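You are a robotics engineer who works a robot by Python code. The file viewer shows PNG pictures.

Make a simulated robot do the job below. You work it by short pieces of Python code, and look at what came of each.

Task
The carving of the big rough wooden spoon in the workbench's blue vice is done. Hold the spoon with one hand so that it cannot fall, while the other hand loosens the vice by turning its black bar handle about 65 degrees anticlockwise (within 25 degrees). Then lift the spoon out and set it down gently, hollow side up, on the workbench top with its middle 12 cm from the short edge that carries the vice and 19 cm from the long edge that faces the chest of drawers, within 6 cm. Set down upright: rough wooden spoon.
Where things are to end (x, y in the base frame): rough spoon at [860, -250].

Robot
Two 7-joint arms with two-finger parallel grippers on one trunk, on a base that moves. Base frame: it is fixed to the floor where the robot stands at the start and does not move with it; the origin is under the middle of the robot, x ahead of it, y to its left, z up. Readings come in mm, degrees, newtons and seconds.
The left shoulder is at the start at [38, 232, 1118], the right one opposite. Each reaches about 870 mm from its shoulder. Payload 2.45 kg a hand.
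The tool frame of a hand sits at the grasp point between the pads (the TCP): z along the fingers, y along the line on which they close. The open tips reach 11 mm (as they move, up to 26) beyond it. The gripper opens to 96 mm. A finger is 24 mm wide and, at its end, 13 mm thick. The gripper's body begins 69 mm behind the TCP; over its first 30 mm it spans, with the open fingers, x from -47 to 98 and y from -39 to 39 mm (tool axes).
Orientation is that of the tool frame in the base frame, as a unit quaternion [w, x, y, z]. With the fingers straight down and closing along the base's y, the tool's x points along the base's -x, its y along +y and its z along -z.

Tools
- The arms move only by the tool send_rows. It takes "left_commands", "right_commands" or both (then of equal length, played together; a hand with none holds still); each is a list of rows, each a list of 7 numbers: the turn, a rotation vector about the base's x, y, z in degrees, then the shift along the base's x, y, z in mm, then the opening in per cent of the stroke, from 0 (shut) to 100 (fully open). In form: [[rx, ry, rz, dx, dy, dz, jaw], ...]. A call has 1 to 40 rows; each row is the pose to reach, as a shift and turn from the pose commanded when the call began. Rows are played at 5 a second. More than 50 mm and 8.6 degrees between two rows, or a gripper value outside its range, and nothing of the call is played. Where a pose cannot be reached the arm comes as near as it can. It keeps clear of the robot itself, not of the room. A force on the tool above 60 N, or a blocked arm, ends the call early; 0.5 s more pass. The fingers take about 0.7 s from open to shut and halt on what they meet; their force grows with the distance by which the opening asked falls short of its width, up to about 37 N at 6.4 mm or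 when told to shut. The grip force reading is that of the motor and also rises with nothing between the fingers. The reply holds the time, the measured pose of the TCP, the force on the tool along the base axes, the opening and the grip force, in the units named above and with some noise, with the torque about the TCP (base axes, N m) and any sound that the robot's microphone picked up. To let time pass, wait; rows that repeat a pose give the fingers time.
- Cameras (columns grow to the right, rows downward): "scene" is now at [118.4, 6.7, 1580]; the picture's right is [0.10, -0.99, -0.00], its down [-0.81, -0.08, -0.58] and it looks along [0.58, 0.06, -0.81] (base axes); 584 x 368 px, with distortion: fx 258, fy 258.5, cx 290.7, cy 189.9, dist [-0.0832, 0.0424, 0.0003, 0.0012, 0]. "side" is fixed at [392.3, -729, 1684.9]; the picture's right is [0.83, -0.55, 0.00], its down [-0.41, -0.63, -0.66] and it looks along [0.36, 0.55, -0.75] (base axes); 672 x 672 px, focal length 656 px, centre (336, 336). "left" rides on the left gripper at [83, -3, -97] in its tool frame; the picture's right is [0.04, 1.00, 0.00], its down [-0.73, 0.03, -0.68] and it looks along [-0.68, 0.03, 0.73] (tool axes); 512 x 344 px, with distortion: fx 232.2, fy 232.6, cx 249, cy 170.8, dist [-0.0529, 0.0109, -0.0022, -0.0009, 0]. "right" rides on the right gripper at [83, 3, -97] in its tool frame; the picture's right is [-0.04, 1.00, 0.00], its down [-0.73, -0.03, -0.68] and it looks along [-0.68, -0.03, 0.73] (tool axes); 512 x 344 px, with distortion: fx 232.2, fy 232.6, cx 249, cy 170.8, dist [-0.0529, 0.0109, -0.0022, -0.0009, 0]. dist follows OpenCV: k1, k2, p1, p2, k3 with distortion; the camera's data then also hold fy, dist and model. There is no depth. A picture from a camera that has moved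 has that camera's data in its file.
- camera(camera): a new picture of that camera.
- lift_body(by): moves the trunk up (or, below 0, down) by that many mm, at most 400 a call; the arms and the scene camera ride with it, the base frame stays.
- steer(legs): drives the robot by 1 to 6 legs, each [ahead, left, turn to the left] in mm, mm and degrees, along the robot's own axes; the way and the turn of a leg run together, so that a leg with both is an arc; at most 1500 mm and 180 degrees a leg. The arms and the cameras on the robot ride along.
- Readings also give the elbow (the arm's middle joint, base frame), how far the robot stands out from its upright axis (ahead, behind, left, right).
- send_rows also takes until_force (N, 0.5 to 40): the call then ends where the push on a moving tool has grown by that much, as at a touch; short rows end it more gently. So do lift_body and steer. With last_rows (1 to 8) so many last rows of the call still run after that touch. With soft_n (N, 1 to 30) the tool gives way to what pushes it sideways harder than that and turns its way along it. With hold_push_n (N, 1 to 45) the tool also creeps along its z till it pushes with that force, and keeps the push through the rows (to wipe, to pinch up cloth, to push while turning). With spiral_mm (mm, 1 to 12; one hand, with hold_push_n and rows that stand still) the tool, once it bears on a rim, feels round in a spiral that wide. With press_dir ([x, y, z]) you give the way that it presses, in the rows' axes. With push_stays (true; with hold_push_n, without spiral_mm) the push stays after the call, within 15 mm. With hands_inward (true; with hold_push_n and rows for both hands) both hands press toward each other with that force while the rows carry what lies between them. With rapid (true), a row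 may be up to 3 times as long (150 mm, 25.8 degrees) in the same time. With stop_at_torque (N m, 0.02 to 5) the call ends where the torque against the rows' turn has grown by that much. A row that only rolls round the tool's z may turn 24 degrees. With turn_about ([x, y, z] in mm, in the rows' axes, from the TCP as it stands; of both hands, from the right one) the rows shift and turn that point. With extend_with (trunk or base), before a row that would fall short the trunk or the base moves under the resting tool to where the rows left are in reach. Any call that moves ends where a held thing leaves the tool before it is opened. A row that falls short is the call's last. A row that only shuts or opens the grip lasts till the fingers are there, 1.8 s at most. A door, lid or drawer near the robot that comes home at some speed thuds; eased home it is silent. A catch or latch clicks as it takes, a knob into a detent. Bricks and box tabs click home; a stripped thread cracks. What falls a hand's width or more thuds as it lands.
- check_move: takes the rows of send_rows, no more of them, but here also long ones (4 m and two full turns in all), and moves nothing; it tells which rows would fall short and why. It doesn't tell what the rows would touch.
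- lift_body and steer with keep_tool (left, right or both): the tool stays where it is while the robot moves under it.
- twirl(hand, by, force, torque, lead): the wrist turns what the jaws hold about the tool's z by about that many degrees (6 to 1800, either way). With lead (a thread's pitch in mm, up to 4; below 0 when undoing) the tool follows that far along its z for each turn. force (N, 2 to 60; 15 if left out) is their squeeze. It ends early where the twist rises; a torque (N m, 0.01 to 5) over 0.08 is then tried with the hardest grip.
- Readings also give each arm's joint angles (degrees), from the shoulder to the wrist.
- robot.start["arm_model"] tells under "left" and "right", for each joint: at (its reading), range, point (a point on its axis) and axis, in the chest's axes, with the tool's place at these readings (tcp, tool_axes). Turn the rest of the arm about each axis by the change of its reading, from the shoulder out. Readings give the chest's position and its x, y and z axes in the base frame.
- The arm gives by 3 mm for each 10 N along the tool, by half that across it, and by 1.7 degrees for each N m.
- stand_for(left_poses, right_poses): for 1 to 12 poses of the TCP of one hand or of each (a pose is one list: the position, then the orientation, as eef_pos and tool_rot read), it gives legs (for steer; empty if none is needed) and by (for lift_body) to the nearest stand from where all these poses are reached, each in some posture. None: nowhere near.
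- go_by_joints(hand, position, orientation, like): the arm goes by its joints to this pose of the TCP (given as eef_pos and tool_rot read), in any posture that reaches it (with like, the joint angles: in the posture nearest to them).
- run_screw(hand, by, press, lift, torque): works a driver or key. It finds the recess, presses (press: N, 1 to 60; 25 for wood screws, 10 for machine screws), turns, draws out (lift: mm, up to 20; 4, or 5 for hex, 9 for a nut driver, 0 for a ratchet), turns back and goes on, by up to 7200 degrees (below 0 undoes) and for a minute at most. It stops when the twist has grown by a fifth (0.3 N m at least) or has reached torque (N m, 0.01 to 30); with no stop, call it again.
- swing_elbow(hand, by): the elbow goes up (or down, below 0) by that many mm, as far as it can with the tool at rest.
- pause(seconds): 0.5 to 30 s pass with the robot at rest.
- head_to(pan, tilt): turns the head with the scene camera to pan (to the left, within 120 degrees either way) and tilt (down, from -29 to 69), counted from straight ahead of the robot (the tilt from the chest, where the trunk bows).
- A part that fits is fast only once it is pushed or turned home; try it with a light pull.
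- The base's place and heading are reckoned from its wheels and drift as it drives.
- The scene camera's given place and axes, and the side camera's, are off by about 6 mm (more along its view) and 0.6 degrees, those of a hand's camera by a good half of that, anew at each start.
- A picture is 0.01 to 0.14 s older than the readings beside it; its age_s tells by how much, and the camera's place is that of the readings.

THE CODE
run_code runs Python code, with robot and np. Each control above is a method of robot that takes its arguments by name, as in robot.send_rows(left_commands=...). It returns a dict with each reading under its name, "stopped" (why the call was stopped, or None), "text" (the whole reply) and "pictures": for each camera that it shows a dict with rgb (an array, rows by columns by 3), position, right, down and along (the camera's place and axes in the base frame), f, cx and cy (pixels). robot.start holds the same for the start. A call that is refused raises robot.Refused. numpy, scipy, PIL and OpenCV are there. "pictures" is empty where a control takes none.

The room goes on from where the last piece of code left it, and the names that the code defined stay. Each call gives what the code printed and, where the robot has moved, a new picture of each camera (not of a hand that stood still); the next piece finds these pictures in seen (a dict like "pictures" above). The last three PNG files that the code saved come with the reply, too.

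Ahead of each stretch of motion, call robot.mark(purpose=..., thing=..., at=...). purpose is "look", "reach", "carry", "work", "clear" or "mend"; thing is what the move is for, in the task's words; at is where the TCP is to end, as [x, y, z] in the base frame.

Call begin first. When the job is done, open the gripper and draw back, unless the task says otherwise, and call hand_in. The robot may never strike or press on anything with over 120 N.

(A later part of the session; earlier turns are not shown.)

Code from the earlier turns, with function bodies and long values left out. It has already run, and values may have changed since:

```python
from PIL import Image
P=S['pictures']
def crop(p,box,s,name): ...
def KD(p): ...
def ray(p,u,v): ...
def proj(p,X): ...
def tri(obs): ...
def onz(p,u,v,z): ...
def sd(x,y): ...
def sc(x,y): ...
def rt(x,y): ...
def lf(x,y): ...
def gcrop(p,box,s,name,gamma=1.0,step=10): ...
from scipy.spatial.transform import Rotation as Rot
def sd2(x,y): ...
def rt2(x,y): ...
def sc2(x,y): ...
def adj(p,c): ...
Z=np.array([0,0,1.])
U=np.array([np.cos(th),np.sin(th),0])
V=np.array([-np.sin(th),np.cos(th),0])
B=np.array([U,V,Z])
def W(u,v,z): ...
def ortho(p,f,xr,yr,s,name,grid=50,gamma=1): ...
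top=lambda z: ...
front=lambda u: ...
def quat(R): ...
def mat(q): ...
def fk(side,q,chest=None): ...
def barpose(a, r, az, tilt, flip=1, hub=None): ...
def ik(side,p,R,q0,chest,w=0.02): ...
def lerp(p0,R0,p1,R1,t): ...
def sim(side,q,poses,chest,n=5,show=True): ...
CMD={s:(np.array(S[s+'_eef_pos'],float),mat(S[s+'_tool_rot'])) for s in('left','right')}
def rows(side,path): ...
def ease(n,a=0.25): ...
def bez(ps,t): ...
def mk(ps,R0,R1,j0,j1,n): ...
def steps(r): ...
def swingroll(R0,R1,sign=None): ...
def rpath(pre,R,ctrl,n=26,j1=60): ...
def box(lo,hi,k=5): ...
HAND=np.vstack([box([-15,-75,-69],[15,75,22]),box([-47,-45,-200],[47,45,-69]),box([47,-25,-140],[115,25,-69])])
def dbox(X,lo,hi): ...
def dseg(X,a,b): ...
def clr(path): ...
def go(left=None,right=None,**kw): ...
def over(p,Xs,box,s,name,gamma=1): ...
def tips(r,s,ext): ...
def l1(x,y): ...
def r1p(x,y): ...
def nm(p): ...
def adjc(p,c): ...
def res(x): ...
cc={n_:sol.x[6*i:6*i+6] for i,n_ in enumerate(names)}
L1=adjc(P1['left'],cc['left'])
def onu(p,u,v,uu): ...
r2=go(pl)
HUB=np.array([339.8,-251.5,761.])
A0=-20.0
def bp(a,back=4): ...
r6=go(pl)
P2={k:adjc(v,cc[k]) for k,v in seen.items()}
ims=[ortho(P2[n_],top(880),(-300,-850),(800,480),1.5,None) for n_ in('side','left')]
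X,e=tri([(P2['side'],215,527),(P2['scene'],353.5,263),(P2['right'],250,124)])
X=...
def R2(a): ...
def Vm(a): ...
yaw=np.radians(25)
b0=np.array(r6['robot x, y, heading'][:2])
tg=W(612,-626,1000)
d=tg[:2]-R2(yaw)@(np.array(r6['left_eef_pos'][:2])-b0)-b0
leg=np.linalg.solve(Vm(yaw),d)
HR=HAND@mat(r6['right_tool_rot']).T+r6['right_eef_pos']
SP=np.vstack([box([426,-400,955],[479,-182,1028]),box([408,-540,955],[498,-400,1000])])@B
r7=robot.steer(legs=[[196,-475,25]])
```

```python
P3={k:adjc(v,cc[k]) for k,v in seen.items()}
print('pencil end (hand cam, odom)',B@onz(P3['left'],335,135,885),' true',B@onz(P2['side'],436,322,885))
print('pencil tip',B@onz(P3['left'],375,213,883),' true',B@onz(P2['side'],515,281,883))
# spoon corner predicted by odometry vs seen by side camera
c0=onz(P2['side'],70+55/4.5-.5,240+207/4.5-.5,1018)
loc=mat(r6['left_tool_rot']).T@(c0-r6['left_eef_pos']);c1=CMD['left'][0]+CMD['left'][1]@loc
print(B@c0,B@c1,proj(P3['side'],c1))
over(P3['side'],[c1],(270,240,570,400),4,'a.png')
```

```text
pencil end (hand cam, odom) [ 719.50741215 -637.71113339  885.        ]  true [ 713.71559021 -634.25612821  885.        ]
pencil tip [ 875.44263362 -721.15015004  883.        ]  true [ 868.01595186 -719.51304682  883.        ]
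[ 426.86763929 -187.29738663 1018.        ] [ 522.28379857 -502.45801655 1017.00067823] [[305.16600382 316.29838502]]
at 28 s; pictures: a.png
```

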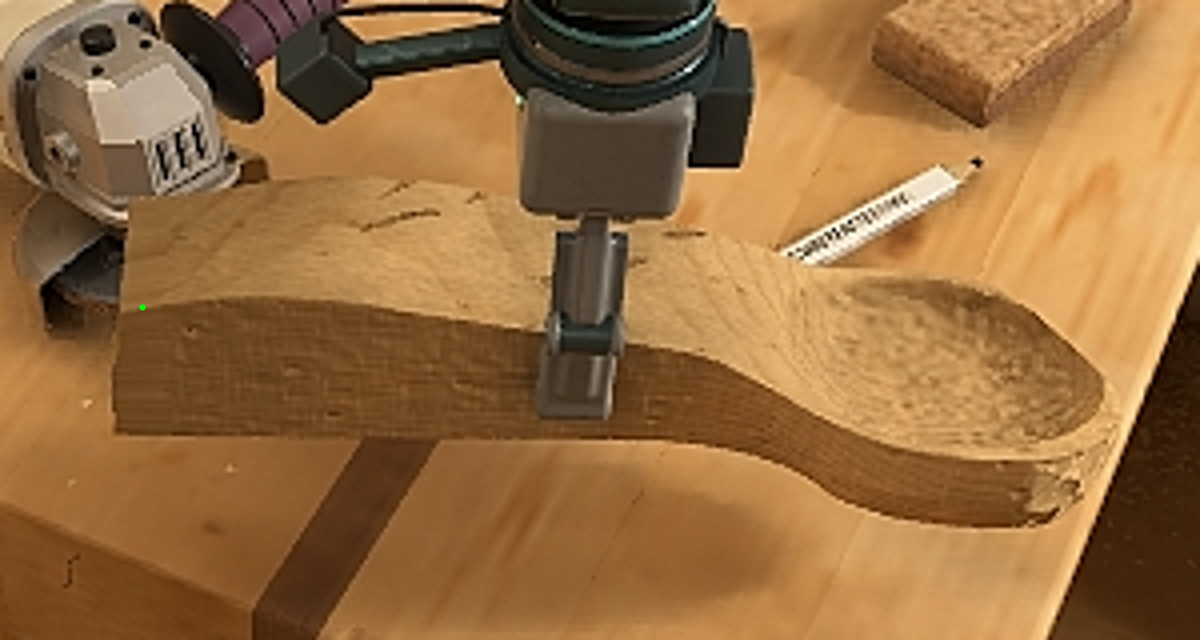

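```python
def tocam(p,pose,off=np.zeros(3)):
    # camera expressed as if the spoon were at its r6 pose
    R6=mat(r6['left_tool_rot']);p6=np.array(r6['left_eef_pos']);Rm=R6@pose[1].T;q=dict(p)
    q['position']=Rm@(p['position']-pose[0]-off)+p6
    for a in('right','down','along'): q[a]=Rm@p[a]
    return q
pose2=(np.array(r2['left_eef_pos']),mat(r2['left_tool_rot']))
views={'side3':tocam(P3['side'],CMD['left'],W(-5,4,0)),'side2':P2['side'],'scene2':P2['scene'],'right0':tocam(adjc(P['right'],cc['right']),pose2),'left0':tocam(adjc(P['left'],cc['left']),pose2),'left1':tocam(L1,pose2)}
ims=[ortho(views[k],front(408),(-360,-560),(1020,900),3,None,20,.8) for k in('side3','side2','scene2','right0')]
Image.fromarray(np.vstack([np.hstack(ims[:2]),np.hstack(ims[2:])])).save('a.png')
ims=[ortho(views[k],top(977),(-360,-560),(520,380),3,None,20,.8) for k in('side3','left1','left0','right0')]
Image.fromarray(np.vstack([np.hstack(ims[:2]),np.hstack(ims[2:])])).save('b.png')
ortho(views['side3'],front(427),(-160,-560),(1040,900),3,'c.png',20,.8);
```

```text
at 28 s; pictures: a.png, b.png, c.png
```

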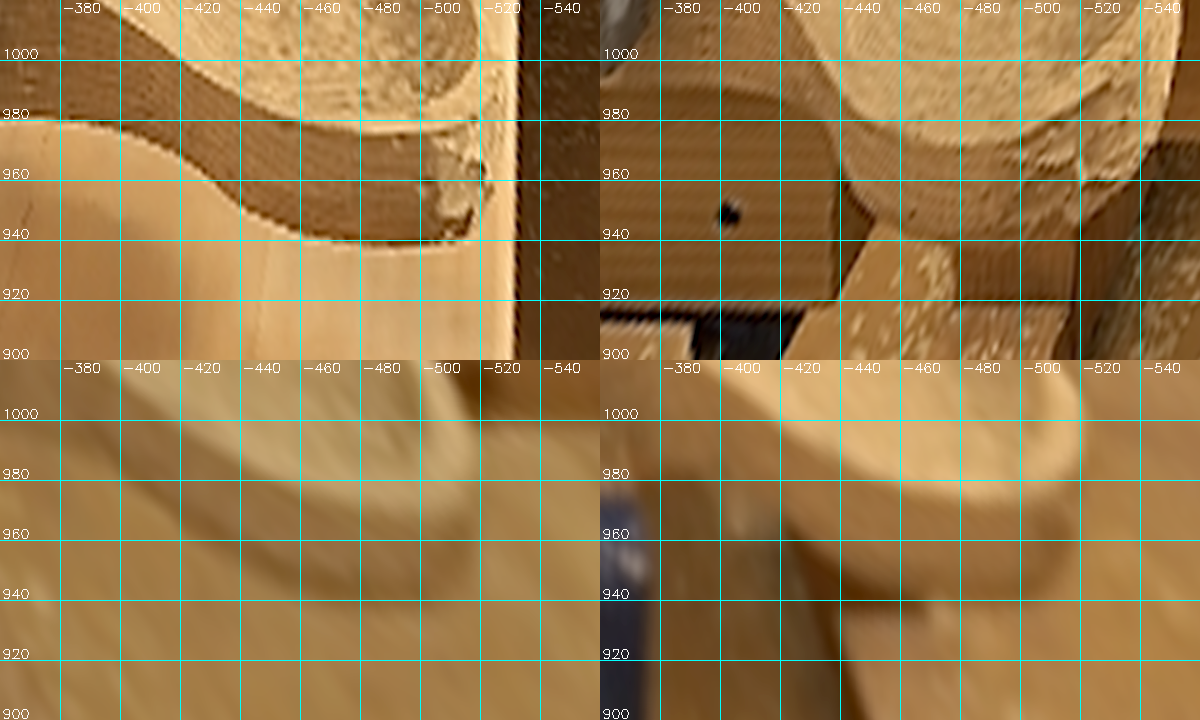

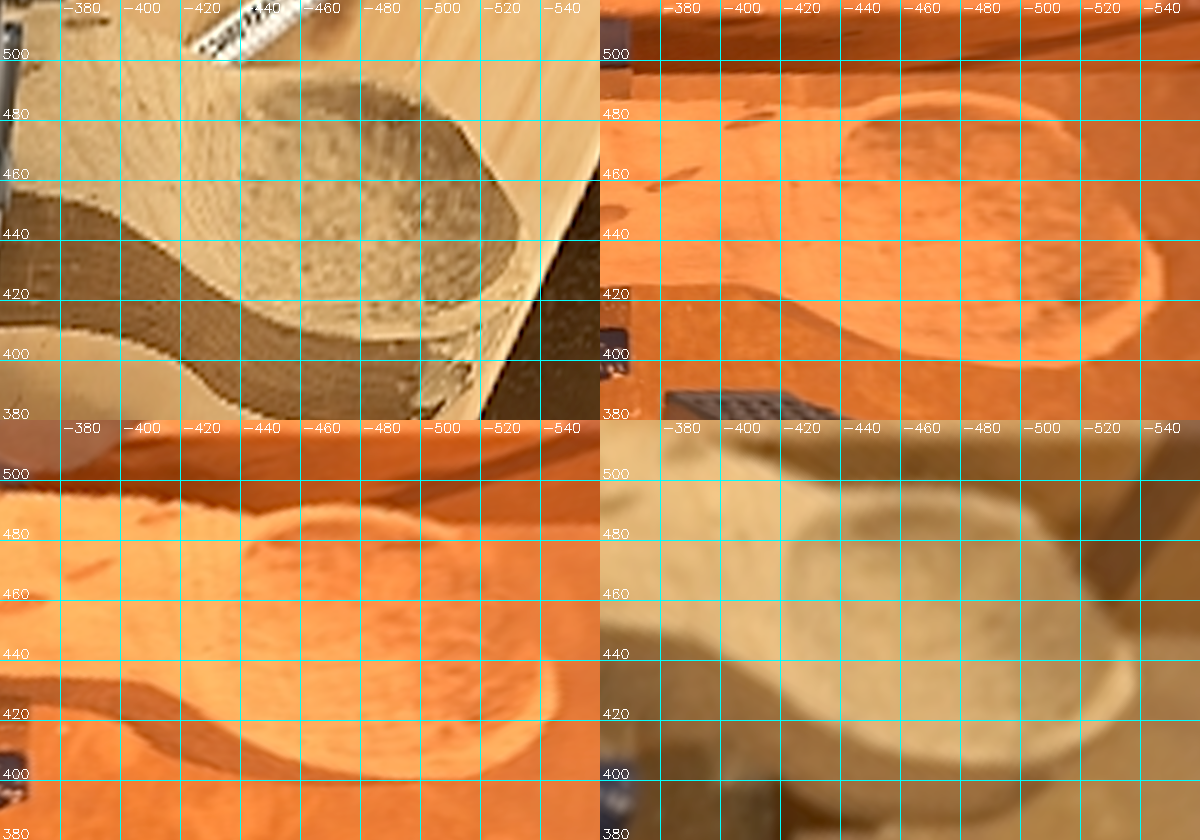

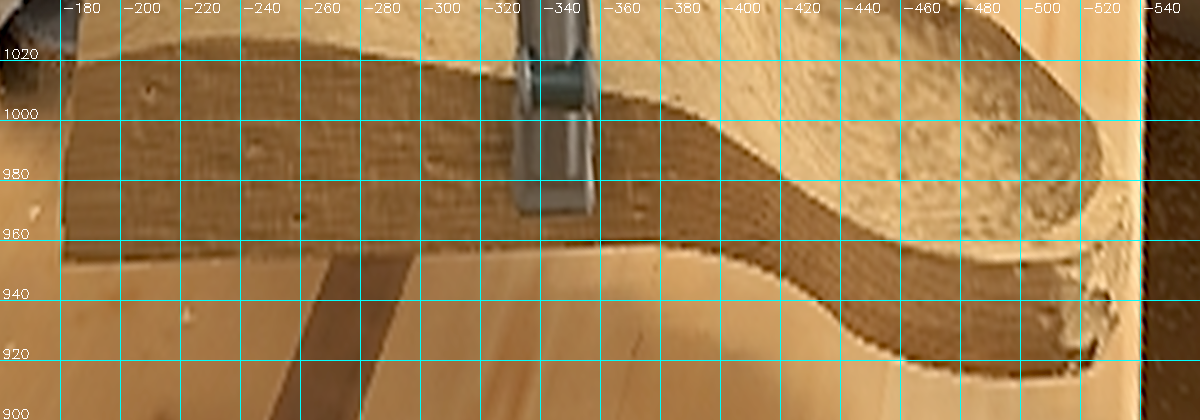

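```python
p0,Rl=CMD['left'];a=W(625,-625,950)
robot.mark(purpose='carry',thing='rough wooden spoon',at=[float(x) for x in W(625,-625,930)])
r8=go(mk([p0,W(625,-625,990),a],Rl,Rl,0,0,7))
if not r8['stopped'] and r8['left_contact_force'][2]<-4:
    r9=go([(a-Z*2*(i+1),Rl,0) for i in range(16)],until_force=4.5)
```

```text
clock: 29.3
left_eef_pos: [847.1, -247.3, 951.7]
left_tool_rot: [0.004, 0.313, 0.95, -0.003]
left_contact_force: [0.4, 0.2, -5.3]
left_wrist_torque: [-0.16, -0.25, 0.04]
left_finger_gap: 50.2
left_finger_force: 36.7
left_joint angles: [98.5, -2.9, -87.9, 55.7, 91.9, -92.7, -2.6]
left_elbow: [559.8, -93.7, 1140.8]
right_eef_pos: [761.1, -462.4, 651.7]
right_tool_rot: [-0.11, 0.448, 0.627, 0.628]
right_contact_force: [-0.8, 0.5, 0.0]
right_wrist_torque: [0.01, 0.0, -0.03]
right_finger_gap: 56.7
right_finger_force: 0.1
right_joint angles: [5.7, 56.4, -54.6, 95.3, -135.5, -27.4, -49.3]
right_elbow: [561.9, -854.6, 908.2]
left joints allow a turn about the tool's z of: [160.0, -170.0]
trunk travel left (down, up): [-287.0, 280.0]
robot x, y, heading: [298.6, -425.1, 25.0]
stands out: [626.0, 312.0, 288.0, 585.0]
chest position: [317.6, -414.7, 1118.8]
chest axes: [[0.9027, 0.4203, -0.0916], [-0.4219, 0.9066, 0.0026], [0.0842, 0.0363, 0.9958]]
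head pan, tilt: [6.0, 54.2]
left bench pos [ 624.3 -623.7  951.7] cmd [ 625. -625.  950.] rot err [-0.7 -0.3 -0.1] F [ 0.4 -0.  -5.3] T [-0.26 -0.14  0.04]
right bench pos [ 445.5 -771.1  651.7] cmd [ 445.4 -773.   650.7] rot err [ 0.  -0.1  0.1] F [-0.5  0.8  0. ] T [ 0.01 -0.   -0.03]
clock: 30.8
left_eef_pos: [848.4, -249.4, 945.5]
left_tool_rot: [0.003, 0.311, 0.95, -0.003]
left_contact_force: [0.3, 0.0, -6.7]
left_wrist_torque: [0.07, 0.0, 0.03]
left_finger_gap: 50.2
left_finger_force: 36.6
left_joint angles: [98.0, -3.0, -88.0, 55.7, 91.5, -92.5, -2.5]
left_elbow: [560.8, -95.6, 1139.5]
right_eef_pos: [761.3, -462.6, 651.7]
right_tool_rot: [-0.11, 0.448, 0.627, 0.627]
right_contact_force: [-0.3, -0.2, -0.1]
right_wrist_torque: [-0.03, 0.01, 0.01]
right_finger_gap: 56.7
right_finger_force: 0.1
right_joint angles: [5.8, 56.4, -54.6, 95.3, -135.5, -27.4, -49.3]
right_elbow: [561.9, -854.6, 908.2]
left joints allow a turn about the tool's z of: [160.0, -170.0]
trunk travel left (down, up): [-287.0, 280.0]
robot x, y, heading: [298.6, -425.2, 25.0]
stands out: [626.0, 312.0, 288.0, 586.0]
chest position: [317.8, -415.1, 1118.7]
chest axes: [[0.9027, 0.4203, -0.0917], [-0.4219, 0.9066, 0.0028], [0.0844, 0.0361, 0.9958]]
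head pan, tilt: [6.0, 54.2]
stopped in row 5 (left hand): the force on the tool changed by as much as was asked; the commanded pose now lies on the row's line, as far along as the tool got
left bench pos [ 624.4 -626.2  945.5] cmd [ 624.4 -626.2  945.5] rot err [0. 0. 0.] F [ 0.3 -0.1 -6.7] T [ 0.06 -0.03  0.03]
right bench pos [ 445.6 -771.4  651.7] cmd [ 445.4 -773.   650.7] rot err [-0.  -0.1  0.1] F [-0.4 -0.  -0.1] T [-0.02  0.02  0.01]
at 31 s; pictures: scene, left, side
```

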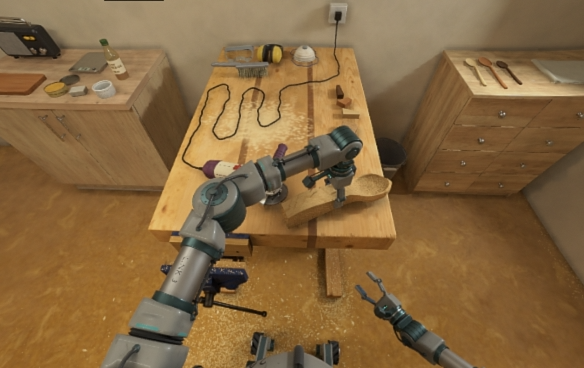

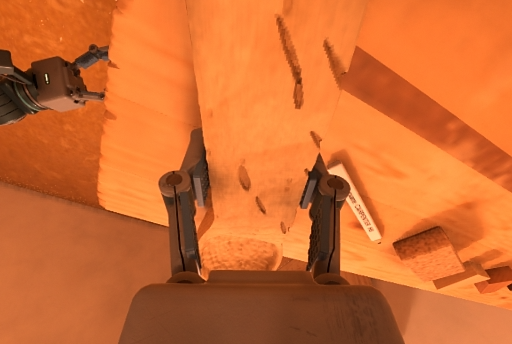

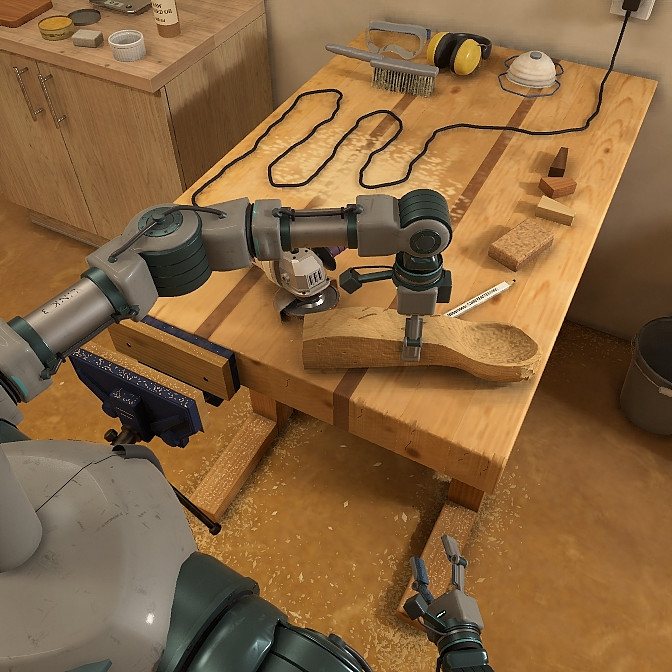

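```python
P4={k:adjc(v,cc[k]) for k,v in seen.items()}
v4=tocam(P4['side'],CMD['left'],W(-5,4,0))
i1=ortho(views['side3'],front(427),(-160,-560),(1040,900),3,None,20,.8)
i2=ortho(v4,front(427),(-160,-560),(1040,900),3,None,20,.8)
i3=ortho(tocam(P4['scene'],CMD['left']),front(427),(-160,-560),(1040,900),3,None,20,.8)
Image.fromarray(np.vstack([i1,i2,i3])).save('a.png')
gcrop(P4['side'],(270,270,570,420),4,'b.png')
print('bench level in that frame',880+1002.7-945.5)
```

```text
bench level in that frame 937.2
at 31 s; pictures: a.png, b.png
```

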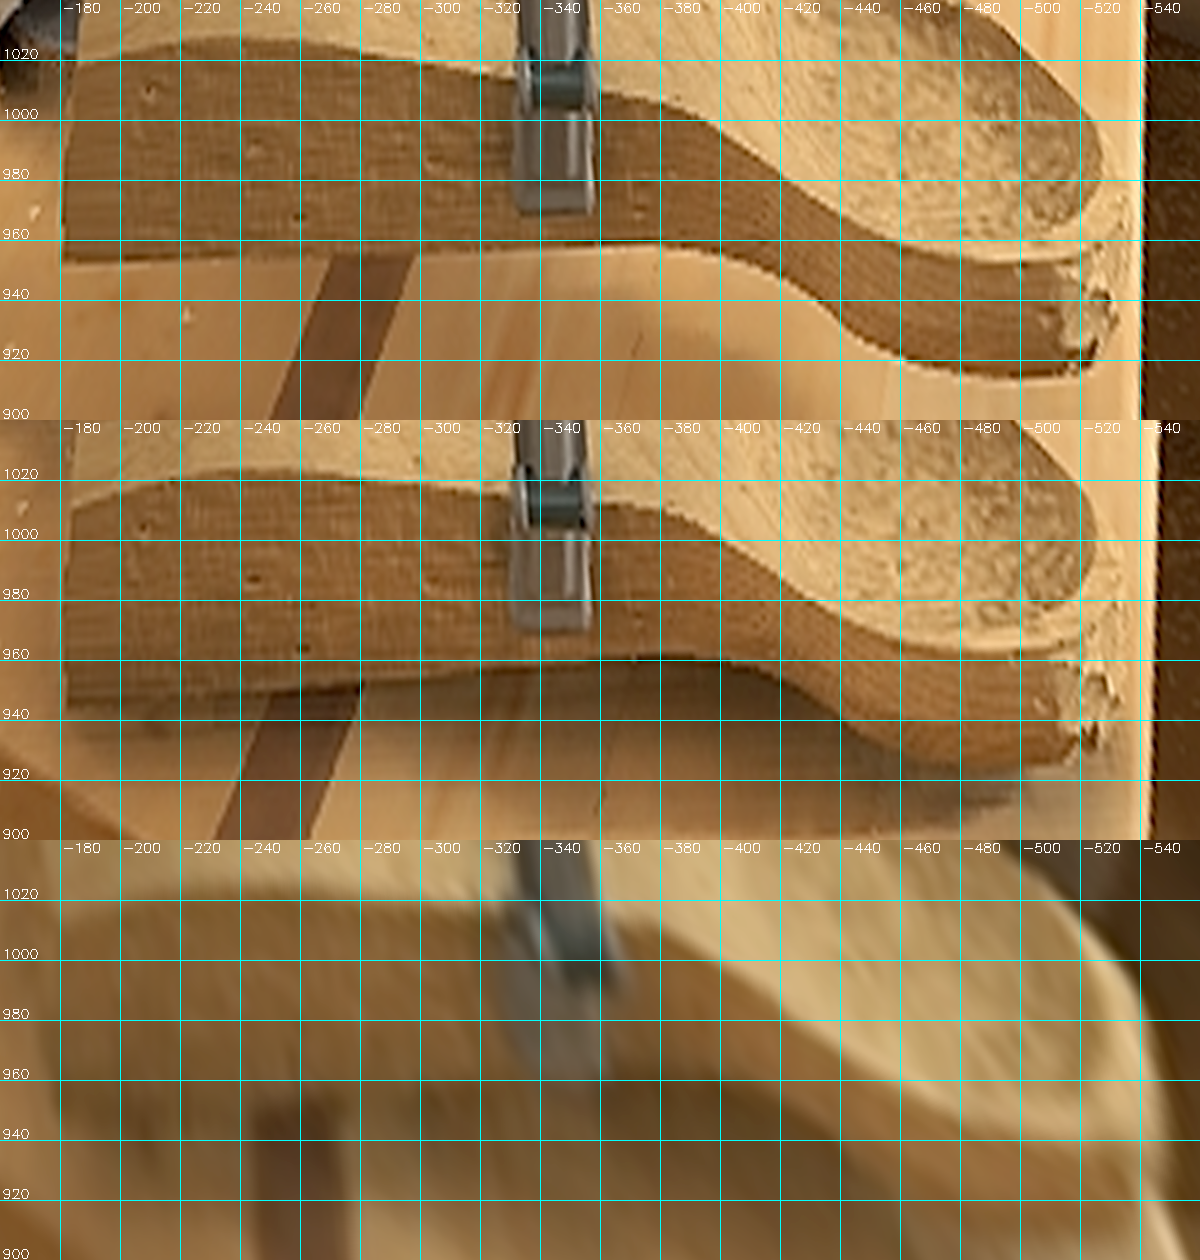

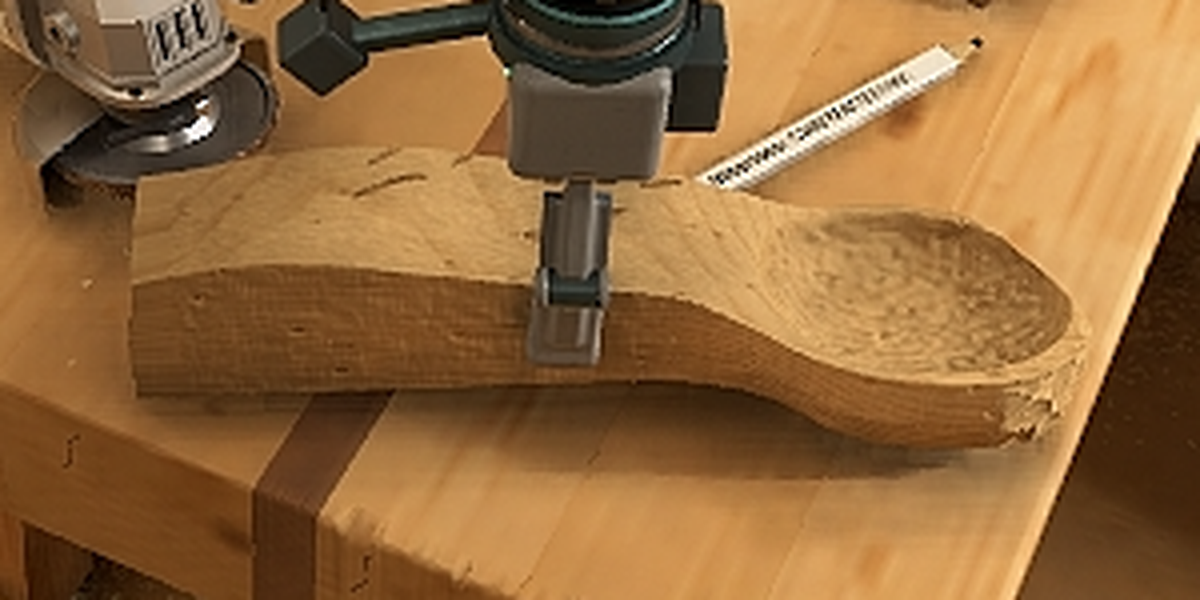

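```python
p0,R0=CMD['left'];ax=np.cross(Z,R0[:,0]);ax/=np.linalg.norm(ax)
pl=[(p0-Z*6*s+R0[:,0]*1.4*s,Rot.from_rotvec(ax*np.radians(1.35*s)).as_matrix()@R0,0) for s in ease(5)]
robot.mark(purpose='carry',thing='rough wooden spoon',at=[float(x) for x in pl[-1][0]])
r10=go(pl)
```

```text
clock: 32.0
left_eef_pos: [847.1, -248.5, 946.3]
left_tool_rot: [0.006, 0.311, 0.95, -0.002]
left_contact_force: [4.1, -0.6, 6.8]
left_wrist_torque: [0.15, 0.18, -0.02]
left_finger_gap: 50.2
left_finger_force: 37.1
left_joint angles: [97.9, -2.7, -87.8, 56.2, 91.1, -92.3, -2.3]
left_elbow: [561.1, -95.7, 1135.5]
right_eef_pos: [760.9, -462.9, 651.8]
right_tool_rot: [-0.11, 0.448, 0.627, 0.627]
right_contact_force: [-0.7, -0.8, -0.1]
right_wrist_torque: [0.02, 0.02, -0.01]
right_finger_gap: 56.7
right_finger_force: 0.2
right_joint angles: [5.8, 56.3, -54.7, 95.2, -135.6, -27.4, -49.3]
right_elbow: [561.9, -854.6, 908.2]
left joints allow a turn about the tool's z of: [160.0, -170.0]
trunk travel left (down, up): [-287.0, 280.0]
robot x, y, heading: [298.7, -425.1, 25.0]
stands out: [624.0, 312.0, 287.0, 586.0]
chest position: [315.8, -416.0, 1119.4]
chest axes: [[0.9028, 0.4204, -0.0905], [-0.4218, 0.9067, 0.0031], [0.0833, 0.0353, 0.9959]]
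head pan, tilt: [6.0, 54.2]
left bench pos [ 623.7 -624.8  946.3] cmd [ 623.8 -624.9  939.5] rot err [1.1 0.3 0. ] F [ 3.3 -2.5  6.8] T [ 0.22  0.09 -0.02]
right bench pos [ 445.1 -771.4  651.8] cmd [ 445.4 -773.   650.7] rot err [-0.  -0.1  0.1] F [-1.  -0.4 -0.1] T [ 0.03  0.01 -0.01]
at 32 s; pictures: scene, side
```

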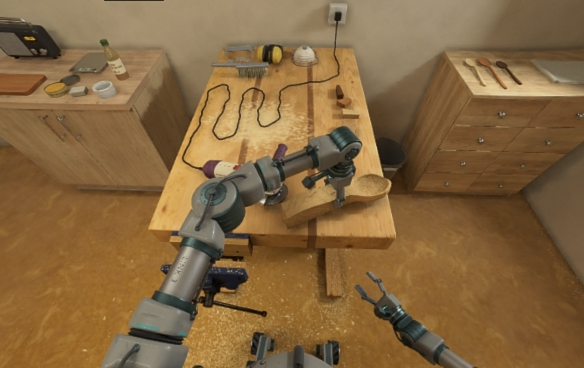

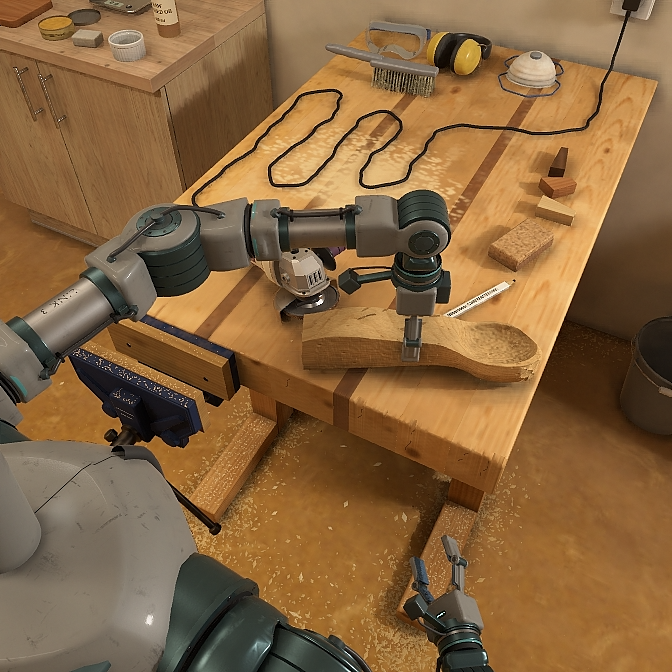

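```python
p0,R0=CMD['left'];p1=p0+Z*2.5;q=p0+Z*135-U*90
robot.mark(purpose='clear',thing='rough wooden spoon',at=[float(x) for x in q])
r11=go([(p1,R0,56),(p1,R0,80)]+mk([p1,p1+Z*70,p1+Z*130,q],R0,R0,84,100,9))
P5={k:adjc(robot.camera(camera=k)['pictures'][k],cc[k]) for k in('side','scene','left')}
gcrop(P5['side'],(270,270,570,420),4,'b.png')
Image.fromarray(((P['side']['rgb'].astype(int)+P5['side']['rgb'])//2).astype(np.uint8)).resize((1008,1008)).save('a.png')
```

```text
clock: 34.9
left_eef_pos: [768.3, -290.1, 1072.9]
left_tool_rot: [0.01, 0.312, 0.95, -0.006]
left_contact_force: [0.4, 0.6, -0.4]
left_wrist_torque: [0.0, 0.01, -0.01]
left_finger_gap: 96.2
left_finger_force: 0.0
left_joint angles: [108.0, 2.4, -78.9, 75.4, 99.7, -102.7, 14.2]
left_elbow: [538.8, -65.7, 1200.2]
right_eef_pos: [761.0, -462.6, 652.0]
right_tool_rot: [-0.11, 0.448, 0.627, 0.627]
right_contact_force: [0.5, 0.8, 0.7]
right_wrist_torque: [-0.01, 0.0, 0.06]
right_finger_gap: 56.7
right_finger_force: 0.0
right_joint angles: [5.8, 56.4, -54.6, 95.4, -135.5, -27.4, -49.3]
right_elbow: [561.9, -854.6, 908.2]
left joints allow a turn about the tool's z of: [180.0, -160.0]
trunk travel left (down, up): [-287.0, 280.0]
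robot x, y, heading: [298.6, -425.1, 25.0]
stands out: [548.0, 312.0, 291.0, 585.0]
chest position: [316.3, -415.5, 1118.4]
chest axes: [[0.9028, 0.4203, -0.0911], [-0.4219, 0.9066, 0.0025], [0.0836, 0.0362, 0.9958]]
head pan, tilt: [6.0, 54.2]
left bench pos [ 534.6 -623.4 1072.9] cmd [ 533.8 -624.9 1074.5] rot err [ 0.4  0.3 -0.1] F [ 0.6  0.3 -0.4] T [ 0.    0.01 -0.01]
right bench pos [ 445.4 -771.2  652. ] cmd [ 445.4 -773.   650.7] rot err [-0.  -0.1  0.1] F [0.8 0.5 0.7] T [-0.01  0.    0.06]
at 35 s; pictures: scene, left, side, b.png, a.png
```

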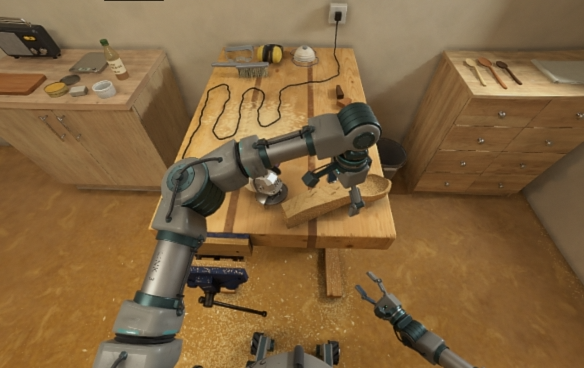

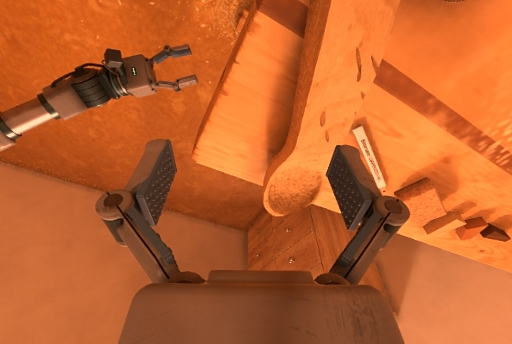

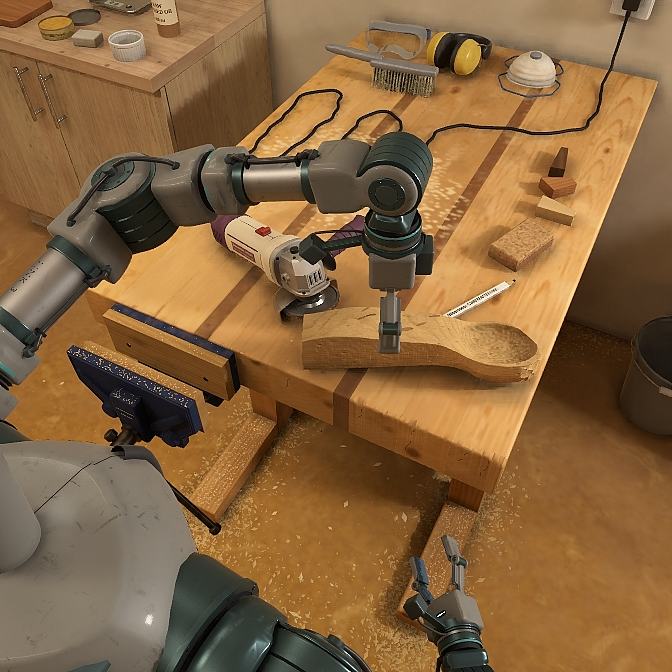

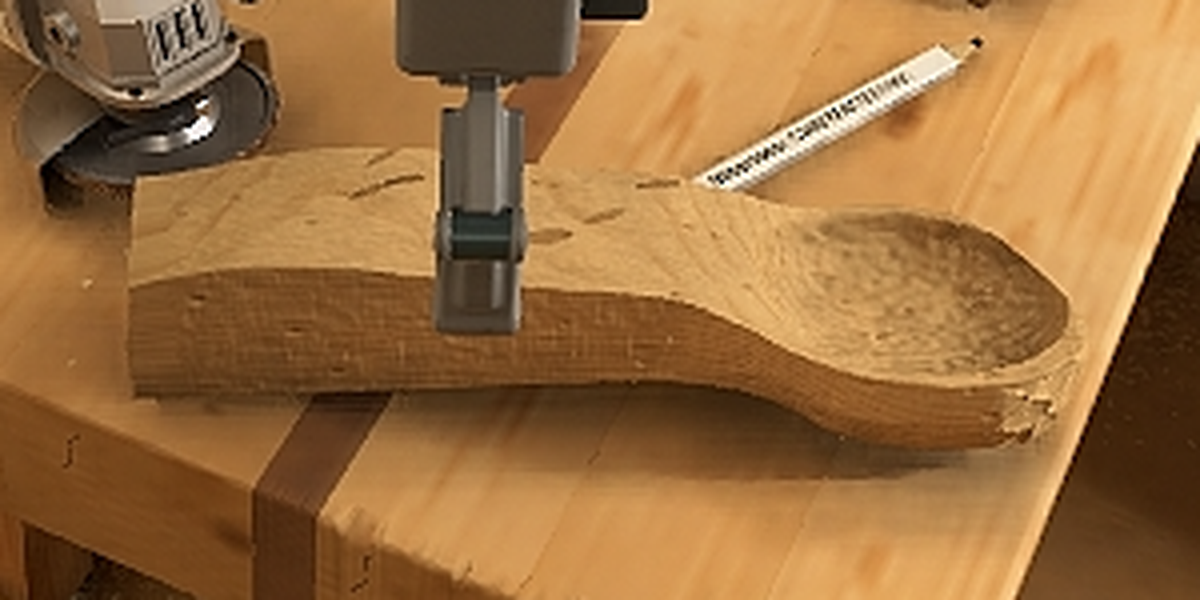

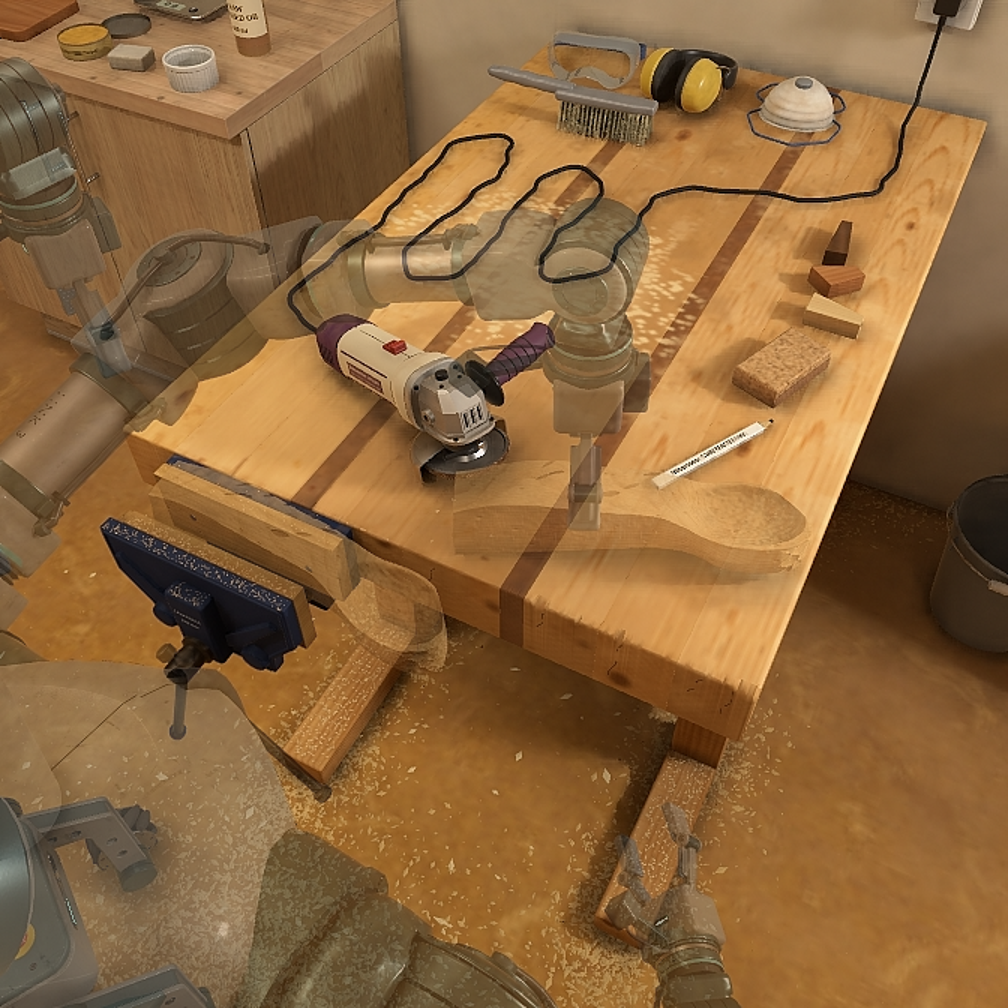

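```python
f=lambda x,y,z:onz(P5['side'],270+x/4-.5,270+y/4-.5,z)
e=(f(128,287,948)+f(136,178,951))/2;t=f(1088,340,935);m=(e+t)/2
print('length',np.linalg.norm(e-t),'middle',m.round(),'off',np.linalg.norm(m[:2]-[860,-250]),'from short edge',U@m-514.5,'from long edge',V@m+817)
```

```text
length 354.2819335597901 middle [ 850. -267.  942.] off 20.247352032687402 from short edge 102.27016424135775 from long edge 174.57153692814154
at 35 s; pictures: none, as the robot has not moved
```

Request:
hand_in()

```text
Handed in.
```

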